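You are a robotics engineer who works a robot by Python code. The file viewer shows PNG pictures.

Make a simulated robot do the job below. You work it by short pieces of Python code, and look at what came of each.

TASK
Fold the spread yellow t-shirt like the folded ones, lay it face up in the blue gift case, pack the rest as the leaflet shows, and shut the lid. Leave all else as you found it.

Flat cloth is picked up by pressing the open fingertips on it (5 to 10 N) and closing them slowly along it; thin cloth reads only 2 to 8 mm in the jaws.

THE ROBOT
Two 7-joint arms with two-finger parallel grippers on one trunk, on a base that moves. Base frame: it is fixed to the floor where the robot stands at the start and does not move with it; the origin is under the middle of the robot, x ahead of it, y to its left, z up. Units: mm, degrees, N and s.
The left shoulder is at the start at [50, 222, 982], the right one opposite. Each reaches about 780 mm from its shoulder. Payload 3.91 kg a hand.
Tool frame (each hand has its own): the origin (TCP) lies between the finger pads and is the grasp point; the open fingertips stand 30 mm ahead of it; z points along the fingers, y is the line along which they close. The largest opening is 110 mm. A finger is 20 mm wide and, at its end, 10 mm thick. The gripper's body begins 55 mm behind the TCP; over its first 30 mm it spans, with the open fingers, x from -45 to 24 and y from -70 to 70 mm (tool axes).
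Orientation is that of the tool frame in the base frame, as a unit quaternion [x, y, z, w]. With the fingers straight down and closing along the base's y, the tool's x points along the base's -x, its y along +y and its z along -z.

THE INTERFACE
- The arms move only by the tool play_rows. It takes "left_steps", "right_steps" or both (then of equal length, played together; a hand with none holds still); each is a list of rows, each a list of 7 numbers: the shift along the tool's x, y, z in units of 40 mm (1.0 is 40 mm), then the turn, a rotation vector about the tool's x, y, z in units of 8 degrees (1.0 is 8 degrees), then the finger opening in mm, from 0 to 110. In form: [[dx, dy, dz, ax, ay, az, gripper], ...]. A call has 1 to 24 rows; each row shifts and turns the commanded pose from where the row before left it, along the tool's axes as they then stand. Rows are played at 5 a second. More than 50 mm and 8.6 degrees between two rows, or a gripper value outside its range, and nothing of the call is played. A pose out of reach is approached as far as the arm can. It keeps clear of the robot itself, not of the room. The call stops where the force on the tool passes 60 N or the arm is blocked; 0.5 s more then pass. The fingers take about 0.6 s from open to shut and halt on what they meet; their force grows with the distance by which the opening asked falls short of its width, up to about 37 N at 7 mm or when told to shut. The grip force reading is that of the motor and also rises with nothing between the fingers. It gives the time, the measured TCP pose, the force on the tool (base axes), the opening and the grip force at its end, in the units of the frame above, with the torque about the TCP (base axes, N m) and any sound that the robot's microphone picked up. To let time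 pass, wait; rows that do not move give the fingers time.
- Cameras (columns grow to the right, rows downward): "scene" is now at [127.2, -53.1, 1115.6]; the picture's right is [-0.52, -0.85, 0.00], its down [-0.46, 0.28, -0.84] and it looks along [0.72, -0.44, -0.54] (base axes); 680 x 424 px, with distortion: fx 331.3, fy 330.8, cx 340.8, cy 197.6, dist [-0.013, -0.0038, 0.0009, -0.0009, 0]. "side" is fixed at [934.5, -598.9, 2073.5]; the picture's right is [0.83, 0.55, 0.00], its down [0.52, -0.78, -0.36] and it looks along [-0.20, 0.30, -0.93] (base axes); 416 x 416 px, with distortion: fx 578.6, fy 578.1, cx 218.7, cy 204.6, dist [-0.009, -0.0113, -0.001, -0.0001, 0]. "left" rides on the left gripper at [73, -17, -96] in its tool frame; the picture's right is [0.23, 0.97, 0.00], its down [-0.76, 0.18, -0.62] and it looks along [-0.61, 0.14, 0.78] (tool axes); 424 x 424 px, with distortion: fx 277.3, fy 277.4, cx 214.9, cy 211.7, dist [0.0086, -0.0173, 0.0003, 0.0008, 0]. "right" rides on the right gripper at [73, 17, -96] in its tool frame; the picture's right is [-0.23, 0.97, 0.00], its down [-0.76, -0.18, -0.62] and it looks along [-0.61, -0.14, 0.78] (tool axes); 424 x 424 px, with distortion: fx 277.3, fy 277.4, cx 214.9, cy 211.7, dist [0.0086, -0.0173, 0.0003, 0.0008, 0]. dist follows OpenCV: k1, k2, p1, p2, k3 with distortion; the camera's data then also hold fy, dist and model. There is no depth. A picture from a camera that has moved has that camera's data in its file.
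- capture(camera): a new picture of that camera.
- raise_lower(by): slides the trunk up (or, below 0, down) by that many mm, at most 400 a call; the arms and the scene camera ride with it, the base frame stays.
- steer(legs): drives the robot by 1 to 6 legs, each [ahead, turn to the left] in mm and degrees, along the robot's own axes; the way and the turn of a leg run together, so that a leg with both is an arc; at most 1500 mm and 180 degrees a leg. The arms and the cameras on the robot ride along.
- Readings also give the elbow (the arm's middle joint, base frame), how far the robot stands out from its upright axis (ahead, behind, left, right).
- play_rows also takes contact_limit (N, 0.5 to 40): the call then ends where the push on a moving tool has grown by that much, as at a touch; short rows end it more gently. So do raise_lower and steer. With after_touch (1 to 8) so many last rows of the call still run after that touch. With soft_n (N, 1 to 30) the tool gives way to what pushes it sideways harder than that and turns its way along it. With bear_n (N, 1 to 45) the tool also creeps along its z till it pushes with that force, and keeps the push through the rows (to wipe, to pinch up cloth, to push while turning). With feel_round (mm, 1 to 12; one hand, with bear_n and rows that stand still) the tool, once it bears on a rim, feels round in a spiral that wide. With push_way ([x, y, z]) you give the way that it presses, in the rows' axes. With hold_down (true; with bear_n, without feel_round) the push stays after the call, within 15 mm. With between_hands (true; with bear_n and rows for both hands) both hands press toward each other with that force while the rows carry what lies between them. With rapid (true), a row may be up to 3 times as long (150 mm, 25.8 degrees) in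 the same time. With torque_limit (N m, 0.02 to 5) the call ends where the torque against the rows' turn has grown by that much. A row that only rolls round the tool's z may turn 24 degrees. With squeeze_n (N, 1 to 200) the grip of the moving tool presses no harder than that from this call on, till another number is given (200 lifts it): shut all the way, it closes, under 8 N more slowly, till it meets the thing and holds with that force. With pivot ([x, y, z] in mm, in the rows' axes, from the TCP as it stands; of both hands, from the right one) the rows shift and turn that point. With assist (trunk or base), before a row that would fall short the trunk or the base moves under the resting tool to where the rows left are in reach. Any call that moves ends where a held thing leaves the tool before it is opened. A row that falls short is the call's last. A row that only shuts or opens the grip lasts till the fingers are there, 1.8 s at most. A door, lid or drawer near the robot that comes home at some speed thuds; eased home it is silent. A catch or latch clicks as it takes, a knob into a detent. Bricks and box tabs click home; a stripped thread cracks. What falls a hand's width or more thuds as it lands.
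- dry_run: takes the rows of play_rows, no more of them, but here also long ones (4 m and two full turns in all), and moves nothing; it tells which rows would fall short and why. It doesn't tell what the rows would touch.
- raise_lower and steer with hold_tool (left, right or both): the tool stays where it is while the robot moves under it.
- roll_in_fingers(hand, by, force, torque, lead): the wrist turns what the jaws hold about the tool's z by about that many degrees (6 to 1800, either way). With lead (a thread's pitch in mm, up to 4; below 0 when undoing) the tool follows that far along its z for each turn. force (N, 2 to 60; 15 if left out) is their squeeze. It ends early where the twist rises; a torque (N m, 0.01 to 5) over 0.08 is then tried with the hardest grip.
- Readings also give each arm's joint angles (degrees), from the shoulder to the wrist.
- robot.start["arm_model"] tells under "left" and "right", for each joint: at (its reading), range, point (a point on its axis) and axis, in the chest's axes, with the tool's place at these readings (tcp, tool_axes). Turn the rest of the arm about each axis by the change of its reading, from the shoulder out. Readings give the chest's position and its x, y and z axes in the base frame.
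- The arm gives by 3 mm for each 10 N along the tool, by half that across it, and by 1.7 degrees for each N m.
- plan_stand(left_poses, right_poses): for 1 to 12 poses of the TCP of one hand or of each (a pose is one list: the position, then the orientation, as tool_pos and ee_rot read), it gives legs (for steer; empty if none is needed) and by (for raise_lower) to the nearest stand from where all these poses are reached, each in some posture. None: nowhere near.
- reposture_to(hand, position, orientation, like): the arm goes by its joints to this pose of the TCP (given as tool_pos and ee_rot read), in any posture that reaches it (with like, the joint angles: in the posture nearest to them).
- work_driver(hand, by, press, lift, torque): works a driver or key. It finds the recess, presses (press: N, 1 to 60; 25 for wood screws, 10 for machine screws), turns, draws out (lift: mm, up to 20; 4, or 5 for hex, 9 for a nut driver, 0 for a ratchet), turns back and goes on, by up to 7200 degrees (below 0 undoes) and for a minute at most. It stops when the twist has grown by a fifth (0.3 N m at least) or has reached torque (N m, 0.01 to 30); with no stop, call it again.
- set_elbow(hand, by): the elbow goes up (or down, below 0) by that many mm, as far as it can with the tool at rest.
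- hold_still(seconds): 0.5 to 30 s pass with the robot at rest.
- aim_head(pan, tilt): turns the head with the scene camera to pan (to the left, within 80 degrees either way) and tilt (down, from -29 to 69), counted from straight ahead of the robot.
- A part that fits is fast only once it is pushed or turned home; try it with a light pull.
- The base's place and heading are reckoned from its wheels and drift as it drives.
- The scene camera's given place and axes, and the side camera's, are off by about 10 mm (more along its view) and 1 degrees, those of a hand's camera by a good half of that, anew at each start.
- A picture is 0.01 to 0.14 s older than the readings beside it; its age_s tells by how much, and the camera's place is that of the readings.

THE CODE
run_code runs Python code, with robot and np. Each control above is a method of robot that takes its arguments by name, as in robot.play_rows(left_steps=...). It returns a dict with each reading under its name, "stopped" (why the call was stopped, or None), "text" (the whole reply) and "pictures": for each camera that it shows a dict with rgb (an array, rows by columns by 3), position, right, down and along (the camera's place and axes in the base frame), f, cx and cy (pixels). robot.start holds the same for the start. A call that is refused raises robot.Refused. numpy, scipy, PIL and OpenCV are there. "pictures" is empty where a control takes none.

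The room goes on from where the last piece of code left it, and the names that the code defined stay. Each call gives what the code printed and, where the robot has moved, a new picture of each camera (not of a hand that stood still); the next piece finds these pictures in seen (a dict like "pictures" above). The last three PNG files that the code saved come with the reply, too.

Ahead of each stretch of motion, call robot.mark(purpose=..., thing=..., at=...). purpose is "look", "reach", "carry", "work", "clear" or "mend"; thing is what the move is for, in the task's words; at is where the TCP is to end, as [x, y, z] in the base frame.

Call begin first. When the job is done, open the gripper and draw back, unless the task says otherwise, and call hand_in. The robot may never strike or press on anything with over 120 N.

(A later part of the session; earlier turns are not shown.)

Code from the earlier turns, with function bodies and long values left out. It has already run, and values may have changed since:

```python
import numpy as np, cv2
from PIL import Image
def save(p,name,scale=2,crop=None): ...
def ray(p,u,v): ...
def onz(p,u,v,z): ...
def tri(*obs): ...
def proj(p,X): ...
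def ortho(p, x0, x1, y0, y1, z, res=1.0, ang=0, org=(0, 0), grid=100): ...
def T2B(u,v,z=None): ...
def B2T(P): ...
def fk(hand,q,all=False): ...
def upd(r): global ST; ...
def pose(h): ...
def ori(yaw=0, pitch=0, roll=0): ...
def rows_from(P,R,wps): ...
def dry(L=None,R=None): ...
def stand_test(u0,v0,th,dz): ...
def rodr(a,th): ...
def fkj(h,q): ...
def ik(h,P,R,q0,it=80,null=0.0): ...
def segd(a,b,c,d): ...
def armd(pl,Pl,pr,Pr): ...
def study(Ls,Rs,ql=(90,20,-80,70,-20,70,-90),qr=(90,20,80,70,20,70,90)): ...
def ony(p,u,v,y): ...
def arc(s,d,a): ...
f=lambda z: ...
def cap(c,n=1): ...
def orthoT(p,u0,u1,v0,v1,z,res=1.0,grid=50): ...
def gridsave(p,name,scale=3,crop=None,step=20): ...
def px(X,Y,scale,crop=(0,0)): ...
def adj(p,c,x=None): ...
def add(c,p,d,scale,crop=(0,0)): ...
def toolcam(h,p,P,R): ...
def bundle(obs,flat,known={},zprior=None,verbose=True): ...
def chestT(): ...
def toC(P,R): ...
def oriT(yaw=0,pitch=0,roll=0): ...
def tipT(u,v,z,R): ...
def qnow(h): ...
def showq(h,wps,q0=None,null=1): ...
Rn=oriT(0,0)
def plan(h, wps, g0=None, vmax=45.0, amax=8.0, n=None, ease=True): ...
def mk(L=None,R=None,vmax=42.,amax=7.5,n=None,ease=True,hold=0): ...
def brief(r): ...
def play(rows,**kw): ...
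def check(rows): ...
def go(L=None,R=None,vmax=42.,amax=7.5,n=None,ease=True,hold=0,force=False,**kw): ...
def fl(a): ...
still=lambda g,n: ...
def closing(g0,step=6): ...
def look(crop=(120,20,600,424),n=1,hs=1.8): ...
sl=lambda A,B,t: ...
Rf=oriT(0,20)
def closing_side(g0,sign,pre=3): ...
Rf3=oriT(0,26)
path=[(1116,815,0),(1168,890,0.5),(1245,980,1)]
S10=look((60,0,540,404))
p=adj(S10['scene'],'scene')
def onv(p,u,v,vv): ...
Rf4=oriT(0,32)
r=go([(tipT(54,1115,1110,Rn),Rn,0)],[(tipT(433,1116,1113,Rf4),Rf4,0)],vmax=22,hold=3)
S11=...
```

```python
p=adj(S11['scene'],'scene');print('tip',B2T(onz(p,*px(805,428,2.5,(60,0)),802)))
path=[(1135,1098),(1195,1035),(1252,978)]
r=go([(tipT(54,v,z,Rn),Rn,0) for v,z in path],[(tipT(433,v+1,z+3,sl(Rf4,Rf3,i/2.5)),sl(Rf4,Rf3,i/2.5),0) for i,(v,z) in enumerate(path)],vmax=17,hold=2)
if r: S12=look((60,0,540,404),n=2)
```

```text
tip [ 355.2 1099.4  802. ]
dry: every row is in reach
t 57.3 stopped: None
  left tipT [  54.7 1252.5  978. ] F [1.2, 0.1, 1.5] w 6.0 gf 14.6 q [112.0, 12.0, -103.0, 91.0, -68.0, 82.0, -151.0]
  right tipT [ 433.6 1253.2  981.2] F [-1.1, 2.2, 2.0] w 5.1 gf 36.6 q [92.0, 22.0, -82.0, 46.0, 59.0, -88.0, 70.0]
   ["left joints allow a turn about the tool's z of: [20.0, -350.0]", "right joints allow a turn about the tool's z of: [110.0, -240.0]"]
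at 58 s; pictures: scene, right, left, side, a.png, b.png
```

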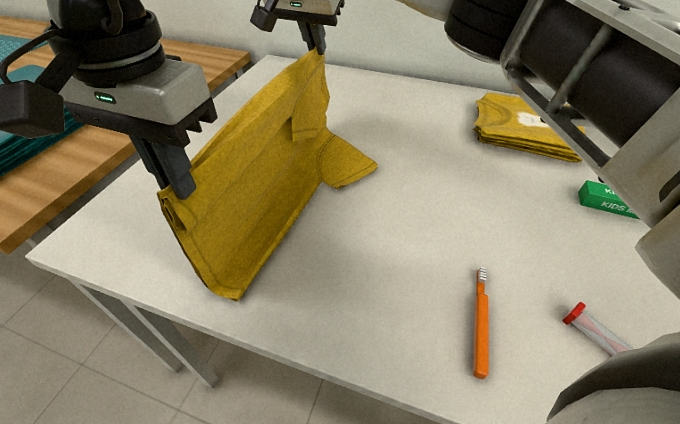

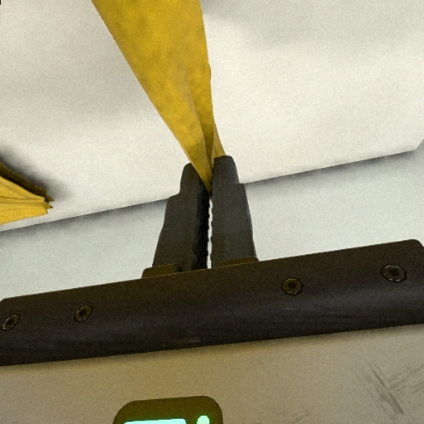

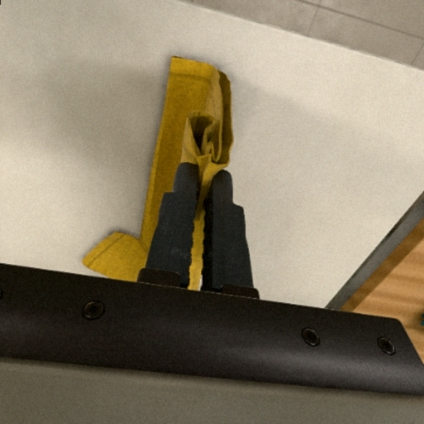

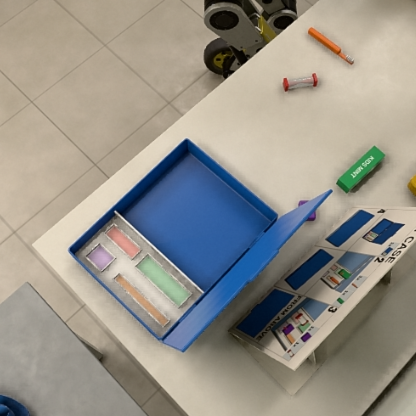

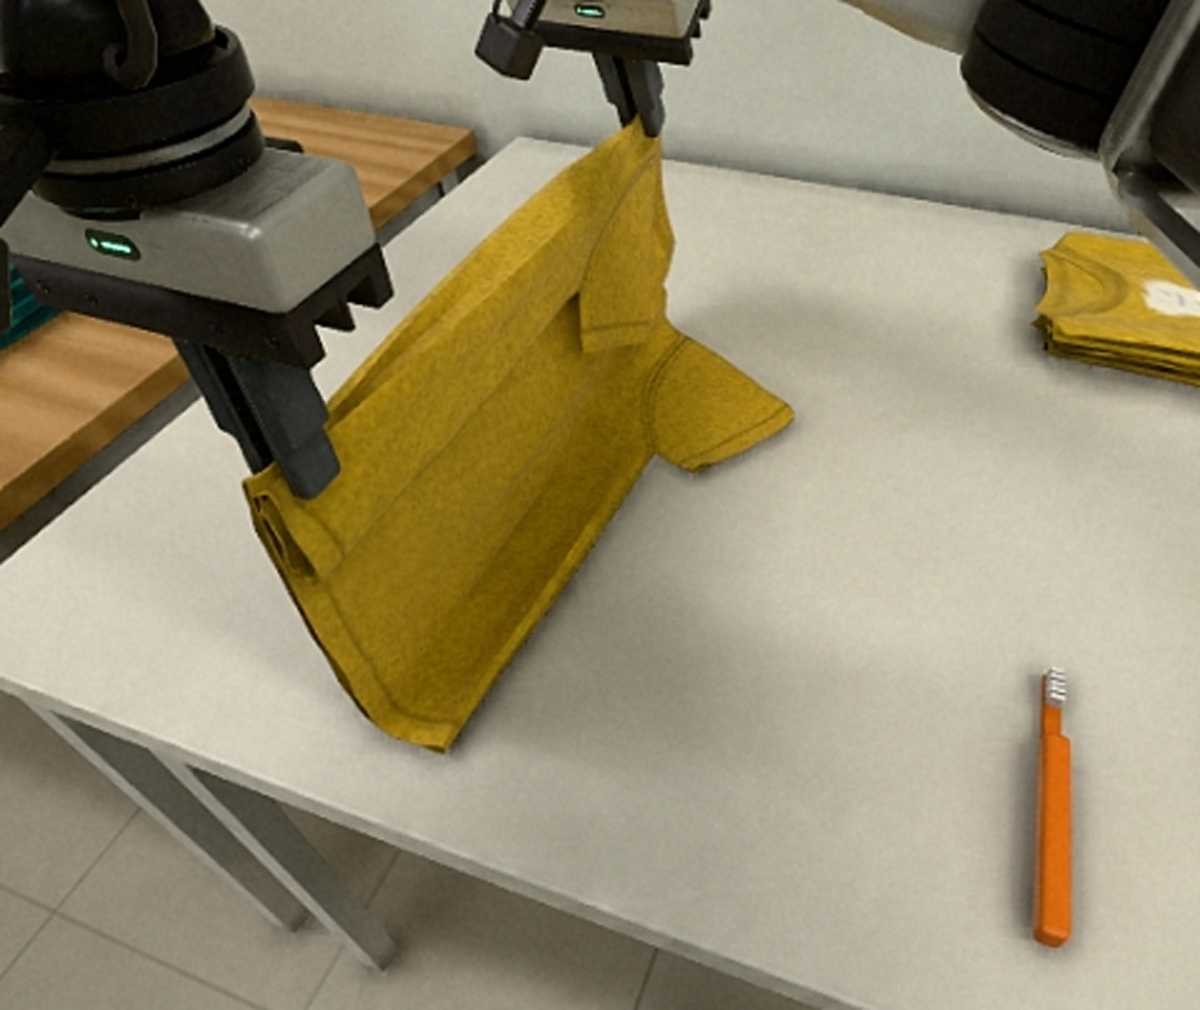

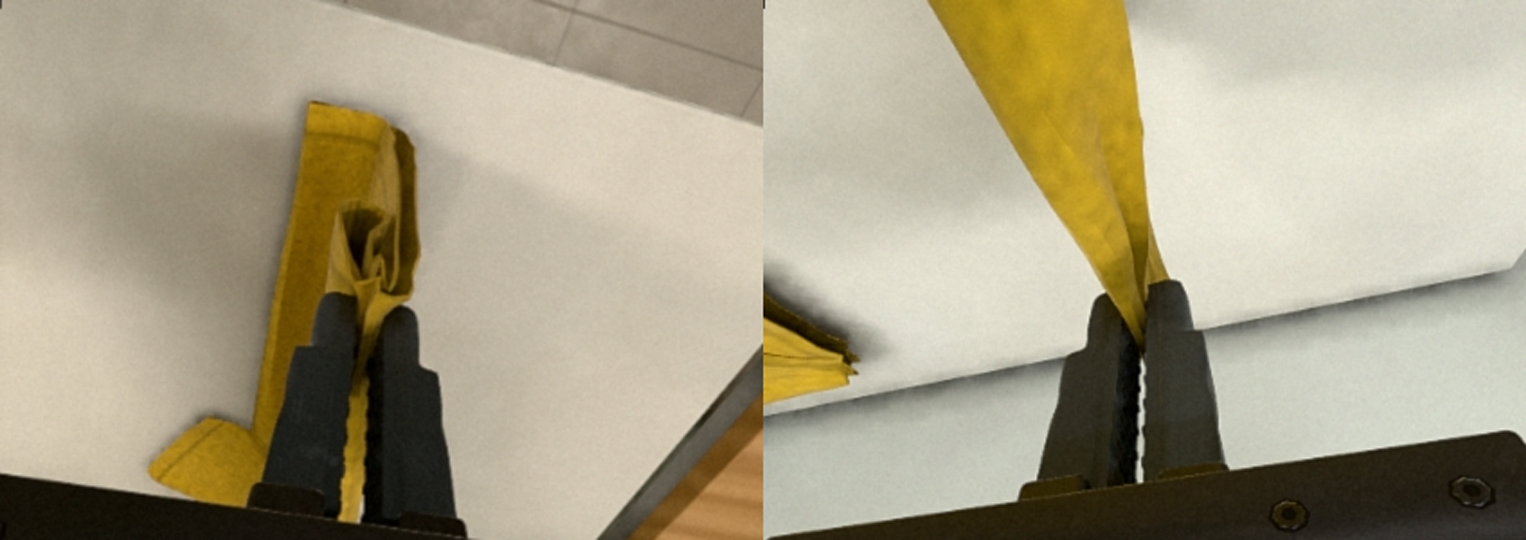

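```python
p=adj(S12['scene'],'scene')
for n,q in dict(hem=(447,751),m1=(520,640),m2=(590,545),pit=(655,452),cuff=(694,470),tip=(795,415),shoulderseam=(684,337)).items(): print(n,B2T(onz(p,*px(*q,2.5,(60,0)),802)))
pl=adj(S12['left'],'left')
for n,q in dict(hem=(309,101),m1=(285,250),pit=(252,430),tip=(148,468)).items(): print(n,B2T(onz(pl,*px(*q,1.8),803)))
```

```text
hem [  34.7 1215.4  802. ]
m1 [ 111.2 1212.2  802. ]
m2 [ 193.3 1204.1  802. ]
pit [ 291.6 1196.9  802. ]
cuff [ 283.3 1163.5  802. ]
tip [ 367.3 1110.5  802. ]
shoulderseam [ 435.3 1226.7  802. ]
hem [  33.7 1212.7  803. ]
m1 [ 120.8 1208.9  803. ]
pit [ 287.6 1198.2  803. ]
tip [ 357.2 1110.   803. ]
at 58 s; pictures: none, as the robot has not moved
```

```python
robot.mark(purpose="work", thing="spread yellow t-shirt, fold the right side under", at=fl(tipT(433,1128,818,Rf)))
Rn3=oriT(0,0,15);Rf5=oriT(0,20,15)
path=[(1243,950,0.05),(1195,893,0.45),(1148,835,0.9),(1133,815,1)]
r=go([(tipT(54,v+4*t,z,sl(Rn,Rn3,t)),sl(Rn,Rn3,t),0) for v,z,t in path],[(tipT(433,v-4*t,z+3,sl(Rf3,Rf5,t)),sl(Rf3,Rf5,t),0) for v,z,t in path],vmax=17,hold=1)
if r: S13=look((60,0,540,404),n=2)
```

```text
dry: every row is in reach
t 62.0 stopped: None
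  left tipT [  54.6 1137.   814.9] F [0.5, 2.1, 1.0] w 5.1 gf 36.4 q [101.0, -16.0, -116.0, 93.0, -88.0, 73.0, -119.0]
  right tipT [ 431.9 1128.9  818.6] F [-0.9, -1.1, 0.9] w 5.1 gf 37.3 q [69.0, 56.0, -78.0, 81.0, 64.0, -63.0, 73.0]
   ["left joints allow a turn about the tool's z of: [50.0, -290.0]", "right joints allow a turn about the tool's z of: [100.0, -250.0]"]
at 62 s; pictures: scene, right, left, side, a.png, b.png
```

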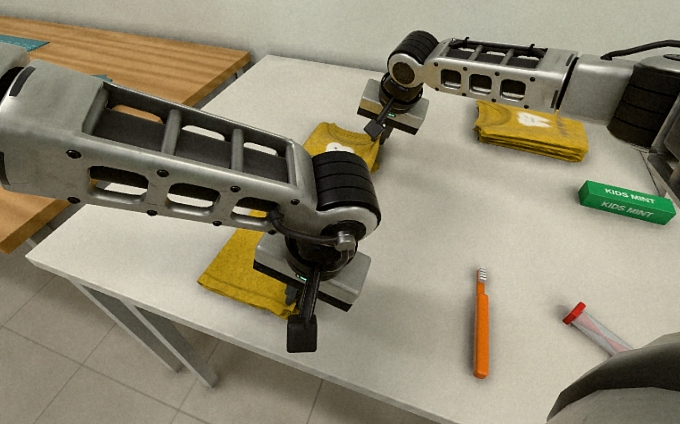

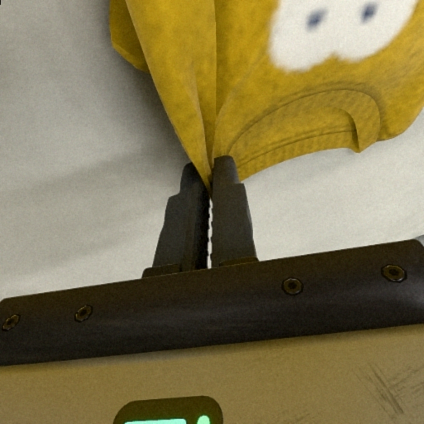

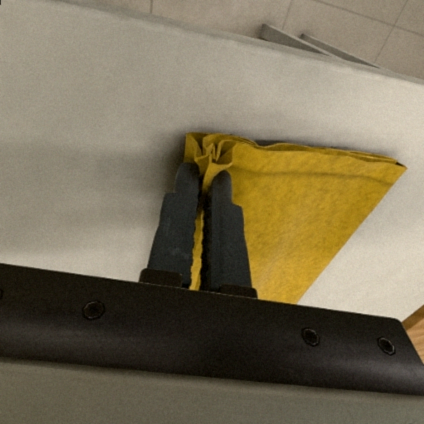

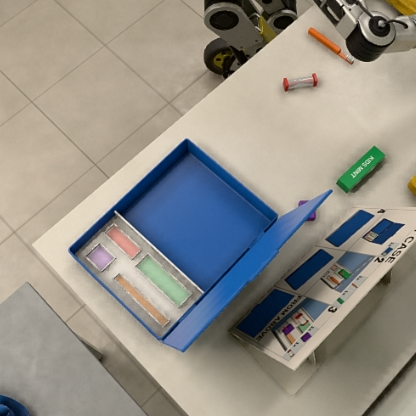

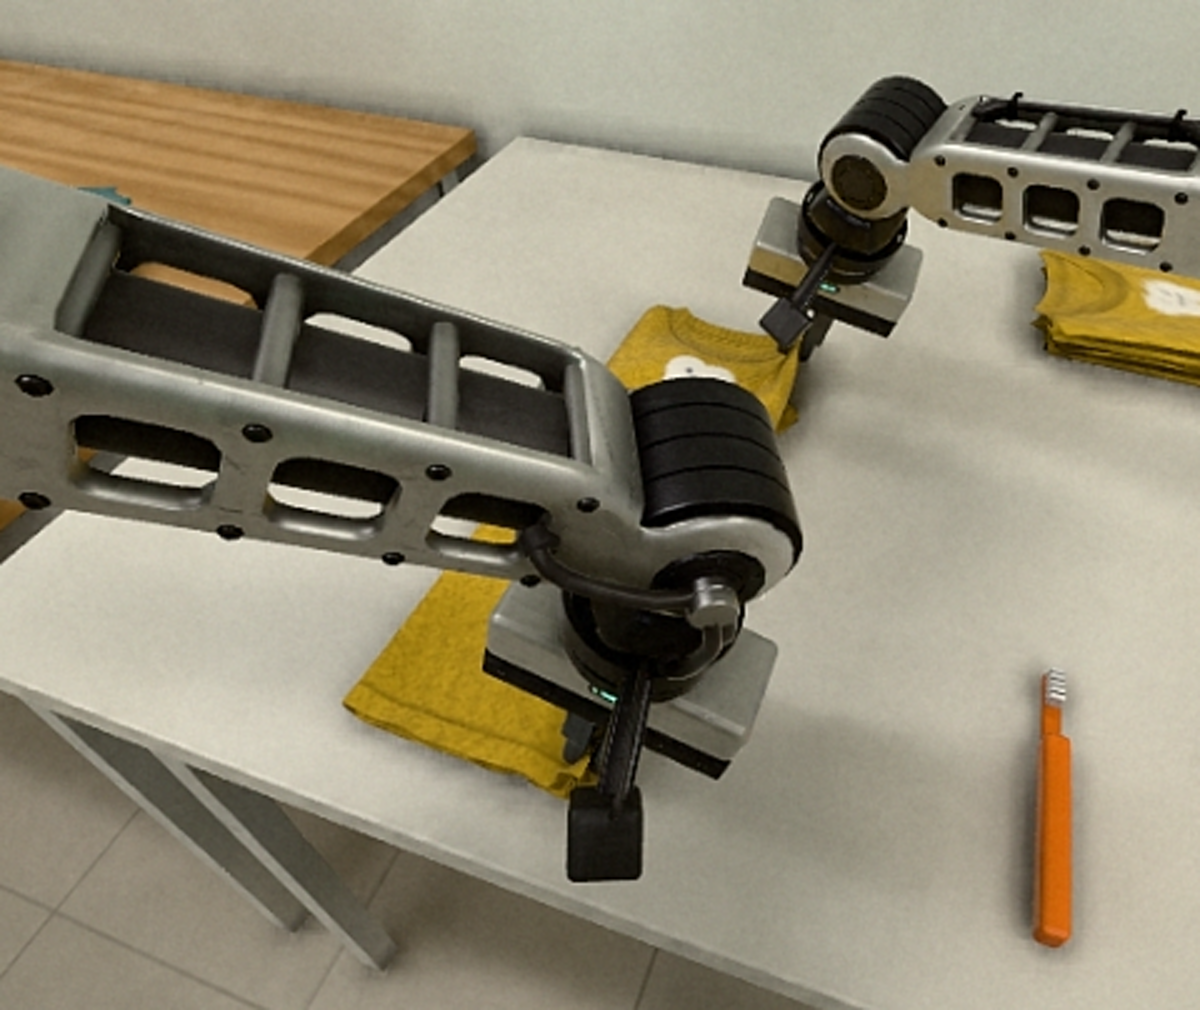

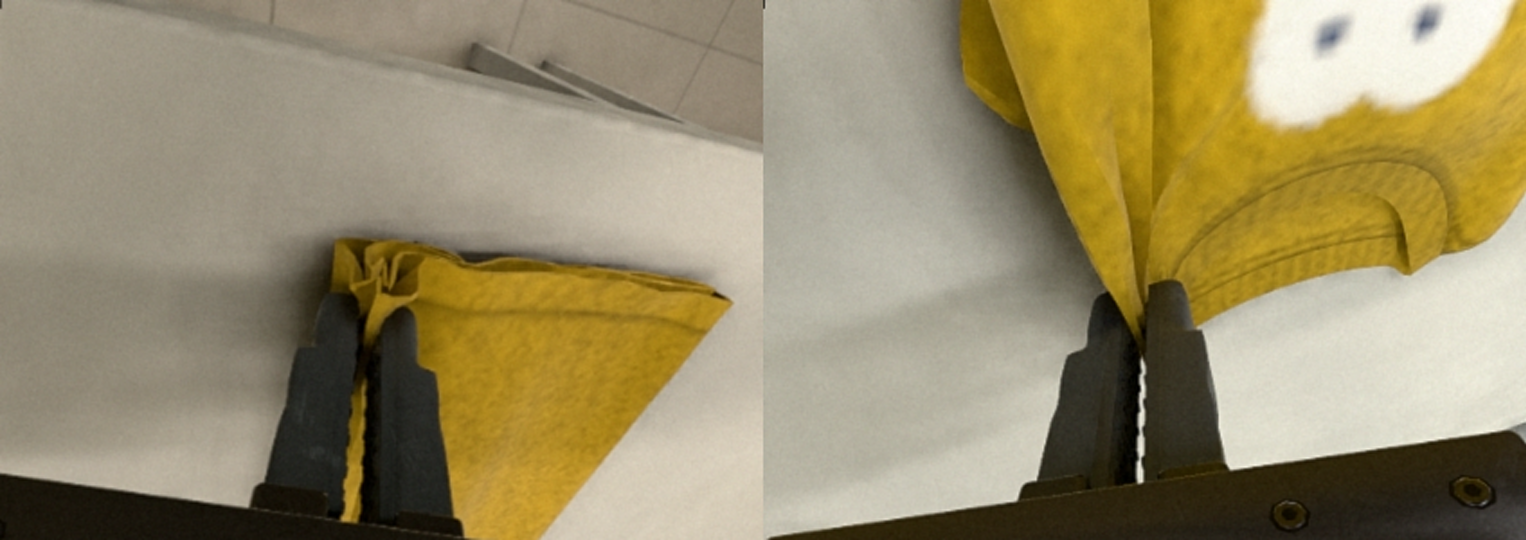

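```python
p=adj(S13['scene'],'scene');pl=adj(S13['left'],'left');pr=adj(S13['right'],'right')
for n,q in dict(hem=(343,703),m1=(440,577),m2=(607,363),sh=(655,305)).items(): print(n,B2T(onz(p,*px(*q,2.5,(60,0)),808)))
for n,q in dict(hem=(733,303),m=(545,535),outer=(333,240)).items(): print(n,B2T(onz(pl,*px(*q,1.8),807)))
for n,q in dict(tip=(962-763,80),neckL=(1410-763,274),eyeR=(1330-763,37),eyeL=(1428-763,22),shL=(1485-763,243)).items(): print(n,B2T(onz(pr,*px(*q,1.8),803 if n=='tip' else 810)))
Image.fromarray(cv2.resize(np.hstack([S13['left']['rgb'][100:240,150:424]]),None,fx=5,fy=5,interpolation=cv2.INTER_CUBIC)).save('a.png')
save(S13['side'] if 'side' in S13 else cap('side',3),'b.png',8,(320,0,416,100))
```

```text
hem [  38.1 1281.6  808. ]
m1 [ 133.1 1278.7  808. ]
m2 [ 371.6 1270.   808. ]
sh [ 464.  1264.5  808. ]
hem [  40.3 1286.6  807. ]
m [ 200.3 1280.1  807. ]
outer [  32. 1126.  807.]
tip [ 363.1 1105.7  803. ]
neckL [ 468.2 1233.4  810. ]
eyeR [ 373.1 1183.2  810. ]
eyeL [ 376.2 1207.9  810. ]
shL [ 465.  1263.6  810. ]
at 62 s; pictures: a.png, b.png
```

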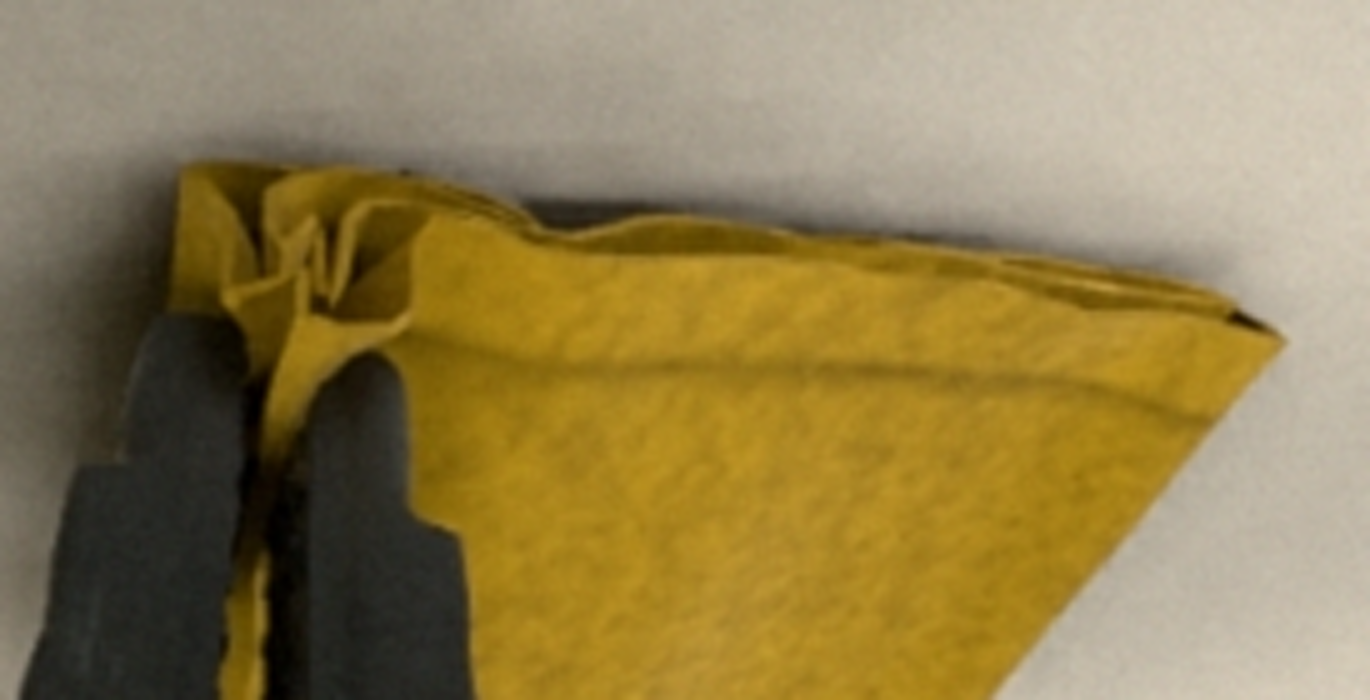

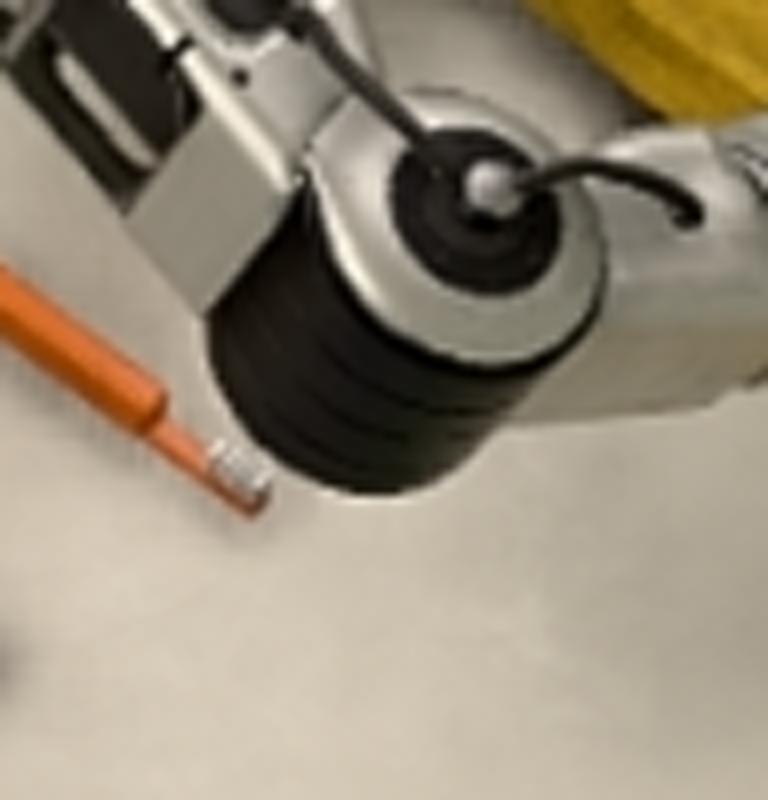

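```python
robot.mark(purpose="clear", thing="spread yellow t-shirt, right fold", at=fl(tipT(400,1120,900,Rf)))
r=go([(tipT(54,1136,818,Rn3),Rn3,22),(tipT(54,1131,828,Rn3),Rn3,56)],[(tipT(432,1128,821,Rf5),Rf5,22),(tipT(432,1123,831,Rf5),Rf5,56)],n=4)
a=oriT(10,0,5);b=oriT(35,0,0);c_=oriT(10,20,8);d_=oriT(35,20,0)
r=go([(tipT(54,1131,870,a),a,66),(tipT(75,1230,915,b),b,70)],[(tipT(430,1123,872,c_),c_,66),(tipT(385,1150,915,d_),d_,70)],vmax=35)
robot.mark(purpose="reach", thing="yellow t-shirt, middle fold line", at=fl(T2B(254,1190,835)))
r=upd(robot.steer(legs=[[0,-32]]));brief(r);print(r['robot x, y, heading'],B2T(r['robot x, y, heading'][:2]))
r=upd(robot.aim_head(pan=8,tilt=48))
S14={'scene':cap('scene',3)}
Image.fromarray(orthoT(adj(S14['scene'],'scene'),-20,520,860,1340,808,0.6)).save('c.png')
```

```text
dry: every row is in reach
t 63.1 stopped: None
  left tipT [  54.1 1131.1  828.6] F [0.3, 0.3, -0.3] w 56.1 gf 0.0 q [101.0, -16.0, -114.0, 93.0, -88.0, 76.0, -119.0]
  right tipT [ 432.4 1122.7  831.1] F [0.5, 0.9, -0.9] w 56.1 gf 0.0 q [70.0, 57.0, -77.0, 82.0, 66.0, -64.0, 72.0]
   ["left joints allow a turn about the tool's z of: [50.0, -290.0]", "right joints allow a turn about the tool's z of: [100.0, -250.0]"]
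dry: every row is in reach
t 65.1 stopped: None
  left tipT [  73.8 1230.3  914.3] F [1.6, -0.6, 1.0] w 69.0 gf 0.0 q [104.0, 6.0, -104.0, 90.0, -76.0, 78.0, -112.0]
  right tipT [ 384.4 1150.4  914.5] F [-0.2, 1.0, 0.1] w 71.1 gf 0.0 q [83.0, 54.0, -80.0, 88.0, 71.0, -81.0, 47.0]
   ["left joints allow a turn about the tool's z of: [60.0, -310.0]", "right joints allow a turn about the tool's z of: [130.0, -220.0]"]
t 67.2 stopped: None
  left tipT [ 171.6 1018.5  914.4] F [1.2, 0.3, 0.4] w 69.0 gf 0.0 q [104.0, 6.0, -104.0, 89.0, -76.0, 78.0, -112.0]
  right tipT [387.8 782.5 914.4] F [-0.3, -0.6, 1.5] w 71.1 gf 0.0 q [83.0, 54.0, -79.0, 88.0, 71.0, -81.0, 47.0]
[338.9, 473.7, 1.5] [-235.3  955.5]
at 69 s; pictures: scene, right, left, side, c.png
```

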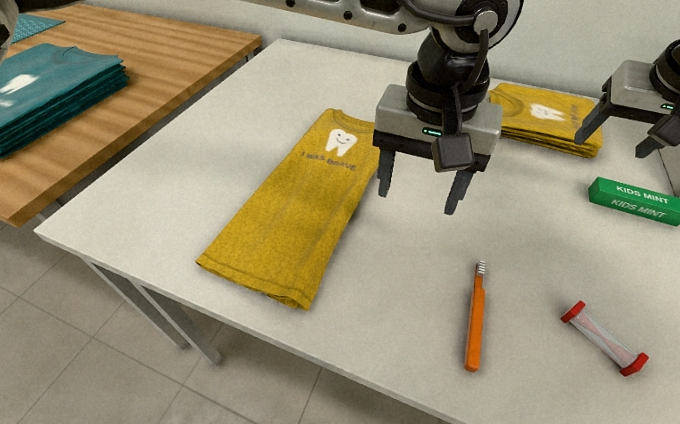

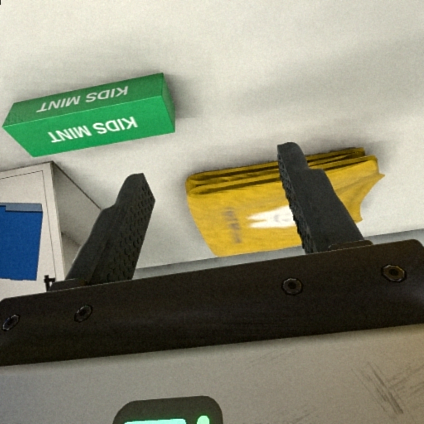

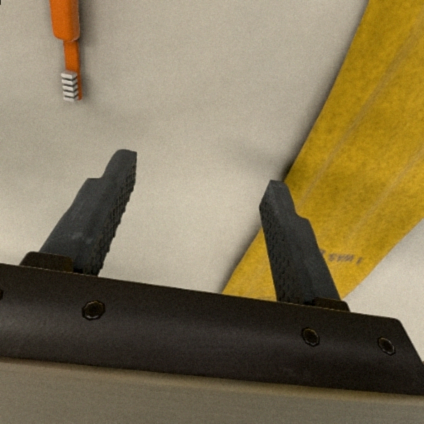

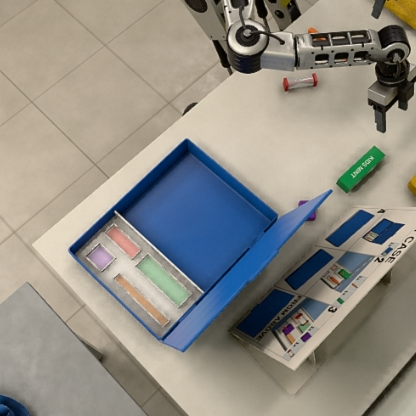

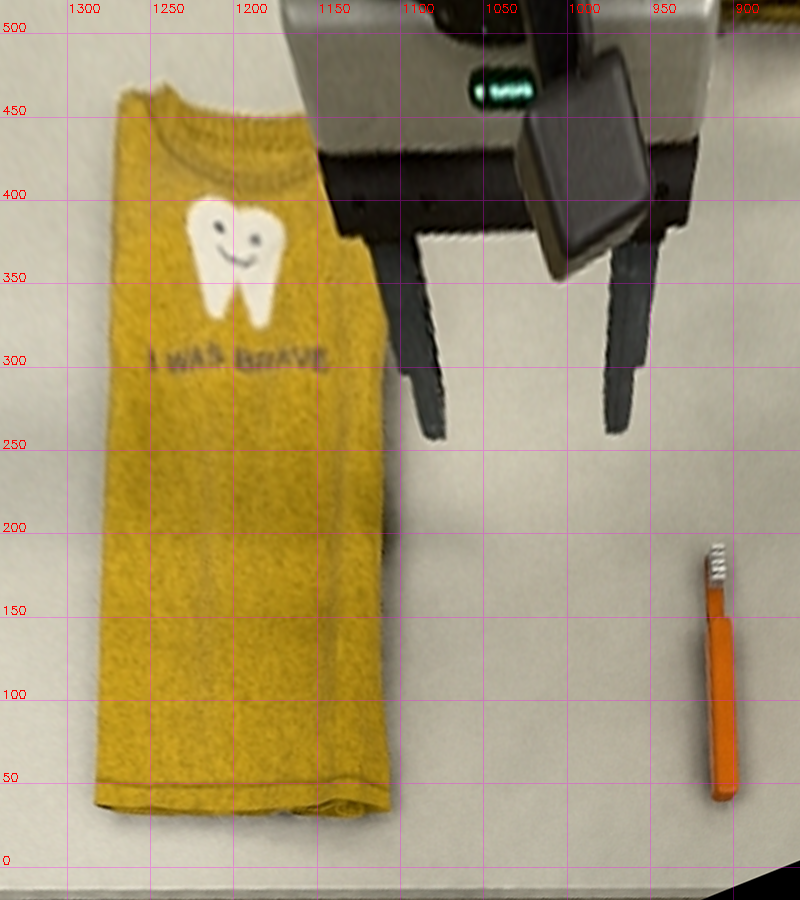

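```python
RL=oriT(90,-20);RR_=oriT(90,20)
a=oriT(80,-17);b=oriT(80,20)
rows=mk([(tipT(240,1225,890,a),a,70),(tipT(257,1252,845,RL),RL,70)],[(tipT(280,1050,895,b),b,70),(tipT(257,1132,845,RR_),RR_,70)],vmax=36)
d=check(rows)
if 'every row' in d['text']:
    play(rows);S15=look((100,20,580,424),n=2)
```

```text
dry: every row is in reach
t 72.2 stopped: None
  left tipT [ 256.6 1251.8  845.1] F [-1.7, -2.1, 2.9] w 69.0 gf 0.1 q [91.0, 32.0, -108.0, 63.0, -61.0, 71.0, -80.0]
  right tipT [ 256.6 1132.3  844.5] F [-0.3, 0.1, -0.9] w 71.1 gf 0.2 q [76.0, 11.0, -82.0, 71.0, 82.0, -71.0, -18.0]
   ["left joints allow a turn about the tool's z of: [90.0, -260.0]", "right joints allow a turn about the tool's z of: [190.0, -150.0]"]
at 72 s; pictures: scene, right, left, side, a.png, b.png
```

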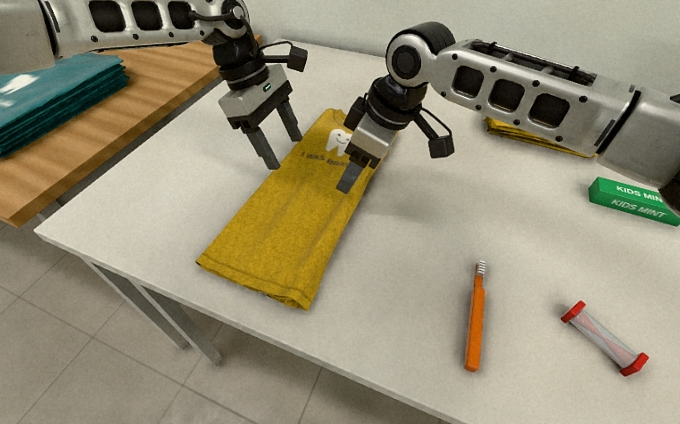

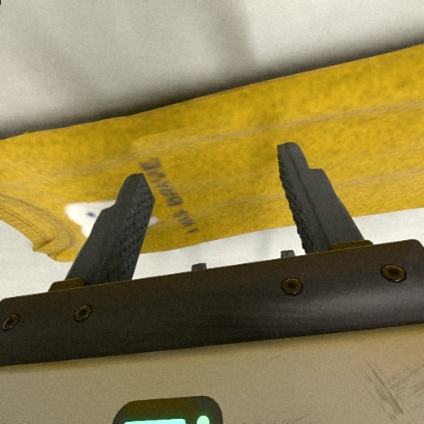

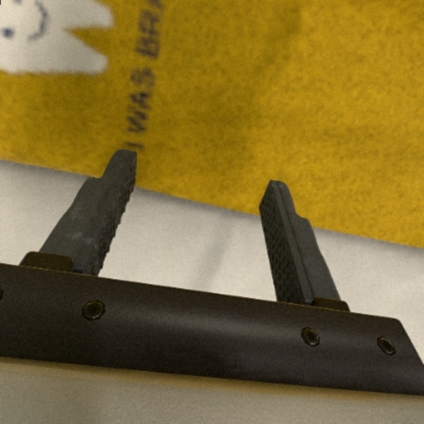

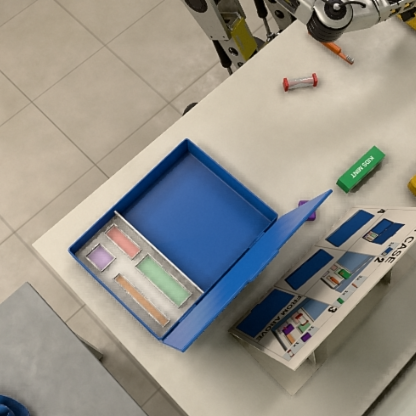

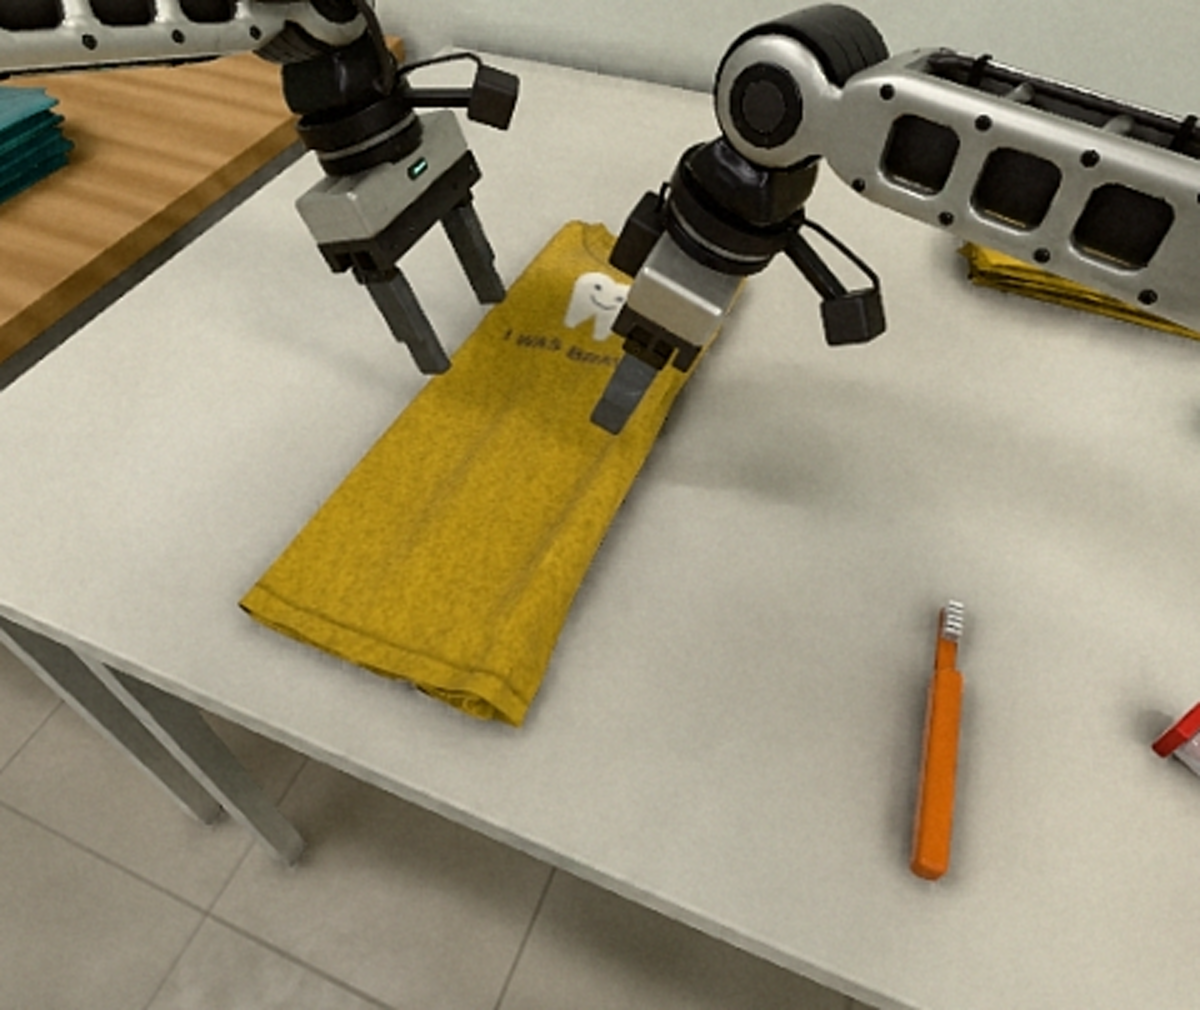

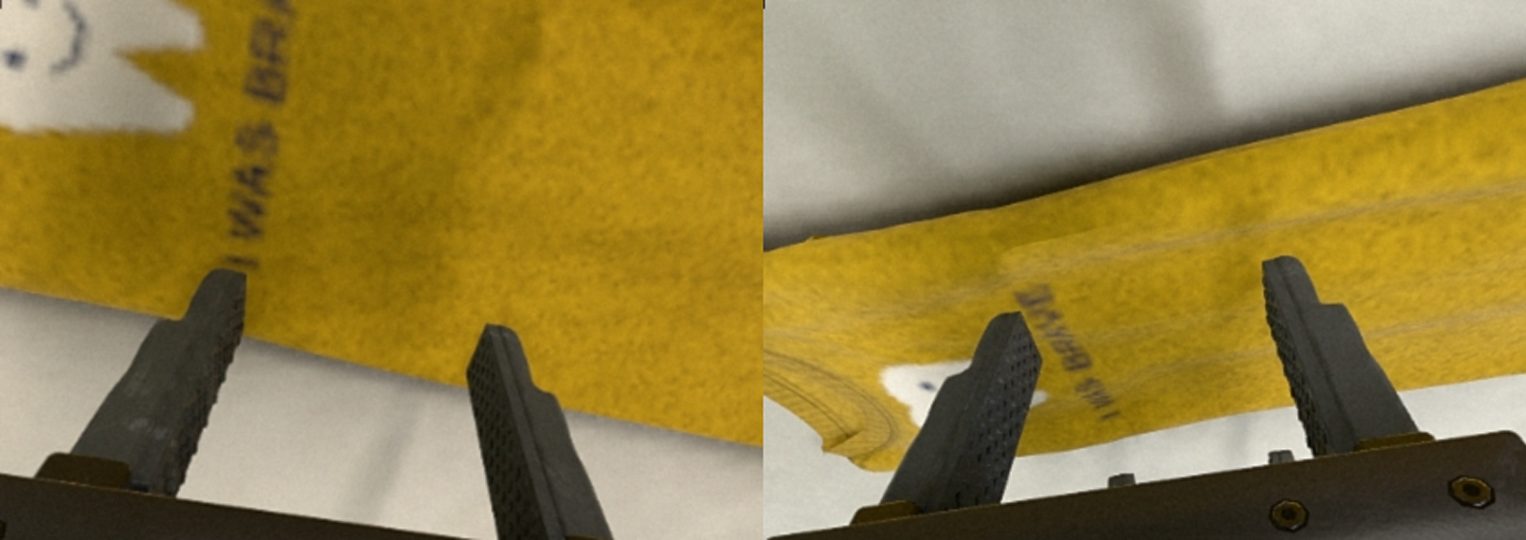

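```python
pl=adj(S15['left'],'left');pr=adj(S15['right'],'right');ps=adj(S15['scene'],'scene')
for z in(805,812):
    print(z,'L',B2T(onz(pl,*px(350,362,1.8),z)),B2T(onz(pl,*px(600,414,1.8),z)),'R',B2T(onz(pr,*px(1100-763,180,1.8),z)),B2T(onz(pr,*px(1300-763,130,1.8),z)))
x,e=tri((pl,*px(242,262,1.8)),(ps,*px(506,334,2.5,(100,20))),(pr,*px(1110-763,415,1.8)));print('I',B2T(x),e)
x,e=tri((adj(S14['scene'],'scene'),353.5,167.5),(pr,*px(1034-763,295,1.8)));print('E',B2T(x),e)
```

```text
805 L [ 256.4 1276.   805. ] [ 149.1 1278.8  805. ] R [ 263.5 1112.1  805. ] [ 202.8 1112.1  805. ]
812 L [ 256.9 1273.9  812. ] [ 153.6 1276.5  812. ] R [ 262.1 1107.2  812. ] [ 204.6 1107.2  812. ]
I [ 300.  1246.3  812.2] [0.8, 1.1, 0.5]
E [ 299.2 1145.2  813.4] [0.4, 0.4]
at 72 s; pictures: none, as the robot has not moved
```

```python
go([(tipT(254,1252,812,RL),RL,70)],[(tipT(254,1133,812,RR_),RR_,70)],n=4)
robot.mark(purpose="work", thing="yellow t-shirt, pinch the middle fold line", at=fl(tipT(254,1133,808,RR_)))
cl=still(70,3)+[[0,0,0,0,0,0,float(g)] for g in (63,56,49,42,35,28,21,0,0)]
r=play(dict(left_steps=cl,right_steps=cl),bear_n=9)
S16=look((100,20,580,424),n=1)
```

```text
dry: every row is in reach
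t 73.5 stopped: None
  left tipT [ 254.5 1252.8  812. ] F [0.0, -1.6, 1.0] w 69.0 gf 0.1 q [88.0, 31.0, -108.0, 62.0, -62.0, 68.0, -81.0]
  right tipT [ 253.7 1132.4  811.9] F [0.2, 0.3, -0.1] w 70.2 gf 0.0 q [73.0, 11.0, -84.0, 70.0, 80.0, -68.0, -19.0]
   ["left joints allow a turn about the tool's z of: [90.0, -270.0]", "right joints allow a turn about the tool's z of: [190.0, -150.0]"]
t 77.9 stopped: None
  left tipT [ 255.1 1248.4  807.6] F [1.5, -1.2, 8.8] w 6.9 gf 25.0 q [87.0, 31.0, -108.0, 62.0, -62.0, 67.0, -81.0]
  right tipT [ 253.4 1137.   809. ] F [1.6, 0.7, 9.2] w 8.1 gf 25.3 q [73.0, 10.0, -83.0, 69.0, 79.0, -68.0, -20.0]
   ["left joints allow a turn about the tool's z of: [90.0, -270.0]", "right joints allow a turn about the tool's z of: [220.0, -150.0]"]
at 78 s; pictures: scene, right, left, side, a.png, b.png
```

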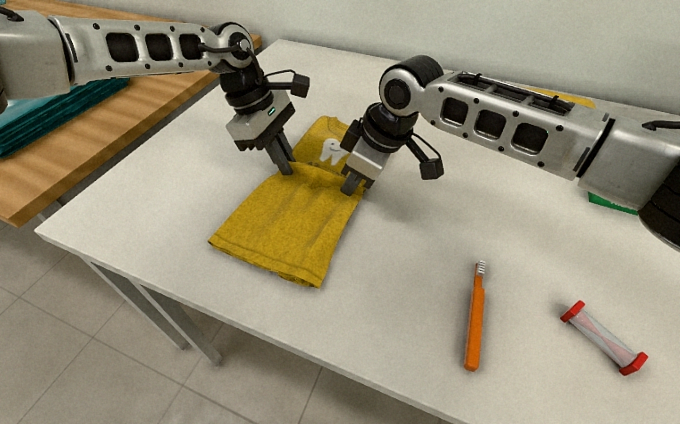

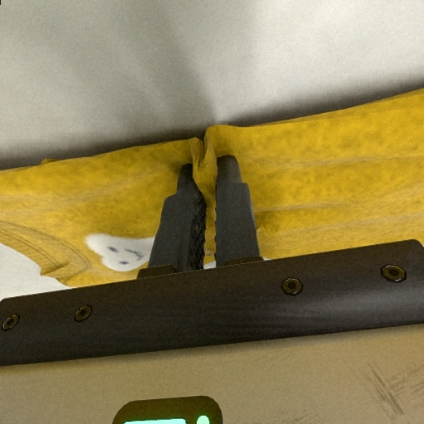

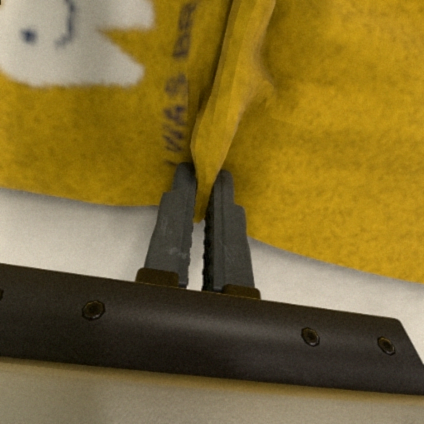

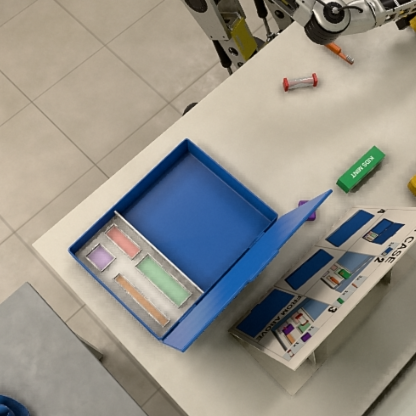

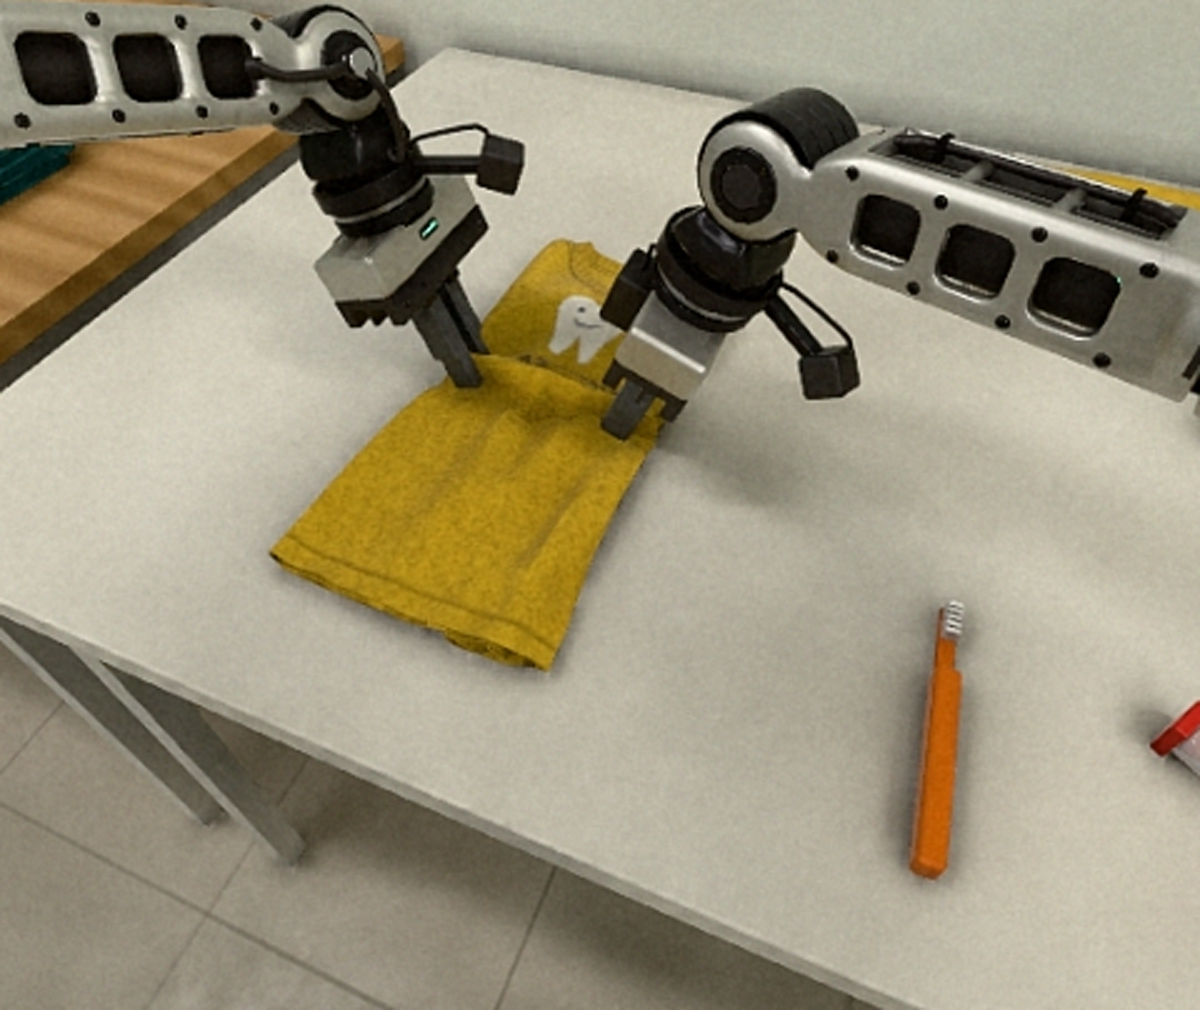

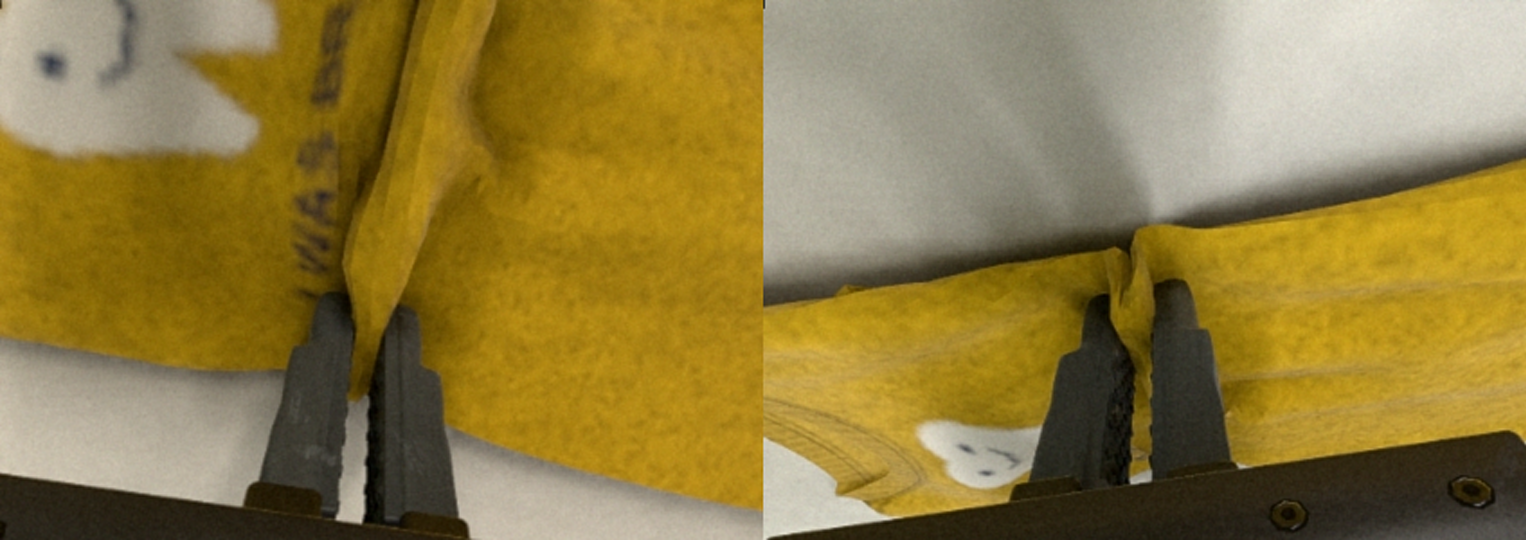

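```python
robot.mark(purpose="work", thing="yellow t-shirt, fold it in half", at=fl(tipT(240,1131,1040,RR_)))
r=go([(tipT(254,1253,835,RL),RL,0),(tipT(245,1254,1035,RL),RL,0)],[(tipT(254,1132,835,RR_),RR_,0),(tipT(245,1131,1035,RR_),RR_,0)],vmax=18,hold=2)
if r: S17=look((100,0,580,404),n=2)
```

```text
dry: every row is in reach
t 81.6 stopped: None
  left tipT [ 246.1 1253.1 1029.6] F [0.6, -1.9, 1.2] w 6.9 gf 24.4 q [109.0, 32.0, -102.0, 63.0, -56.0, 91.0, -73.0]
  right tipT [ 246.2 1131.8 1028.7] F [-0.4, -0.6, -0.9] w 7.8 gf 24.3 q [93.0, 9.0, -72.0, 71.0, 92.0, -90.0, -13.0]
   ["left joints allow a turn about the tool's z of: [100.0, -260.0]", "right joints allow a turn about the tool's z of: [180.0, -150.0]"]
at 83 s; pictures: scene, right, left, side, a.png, b.png
```

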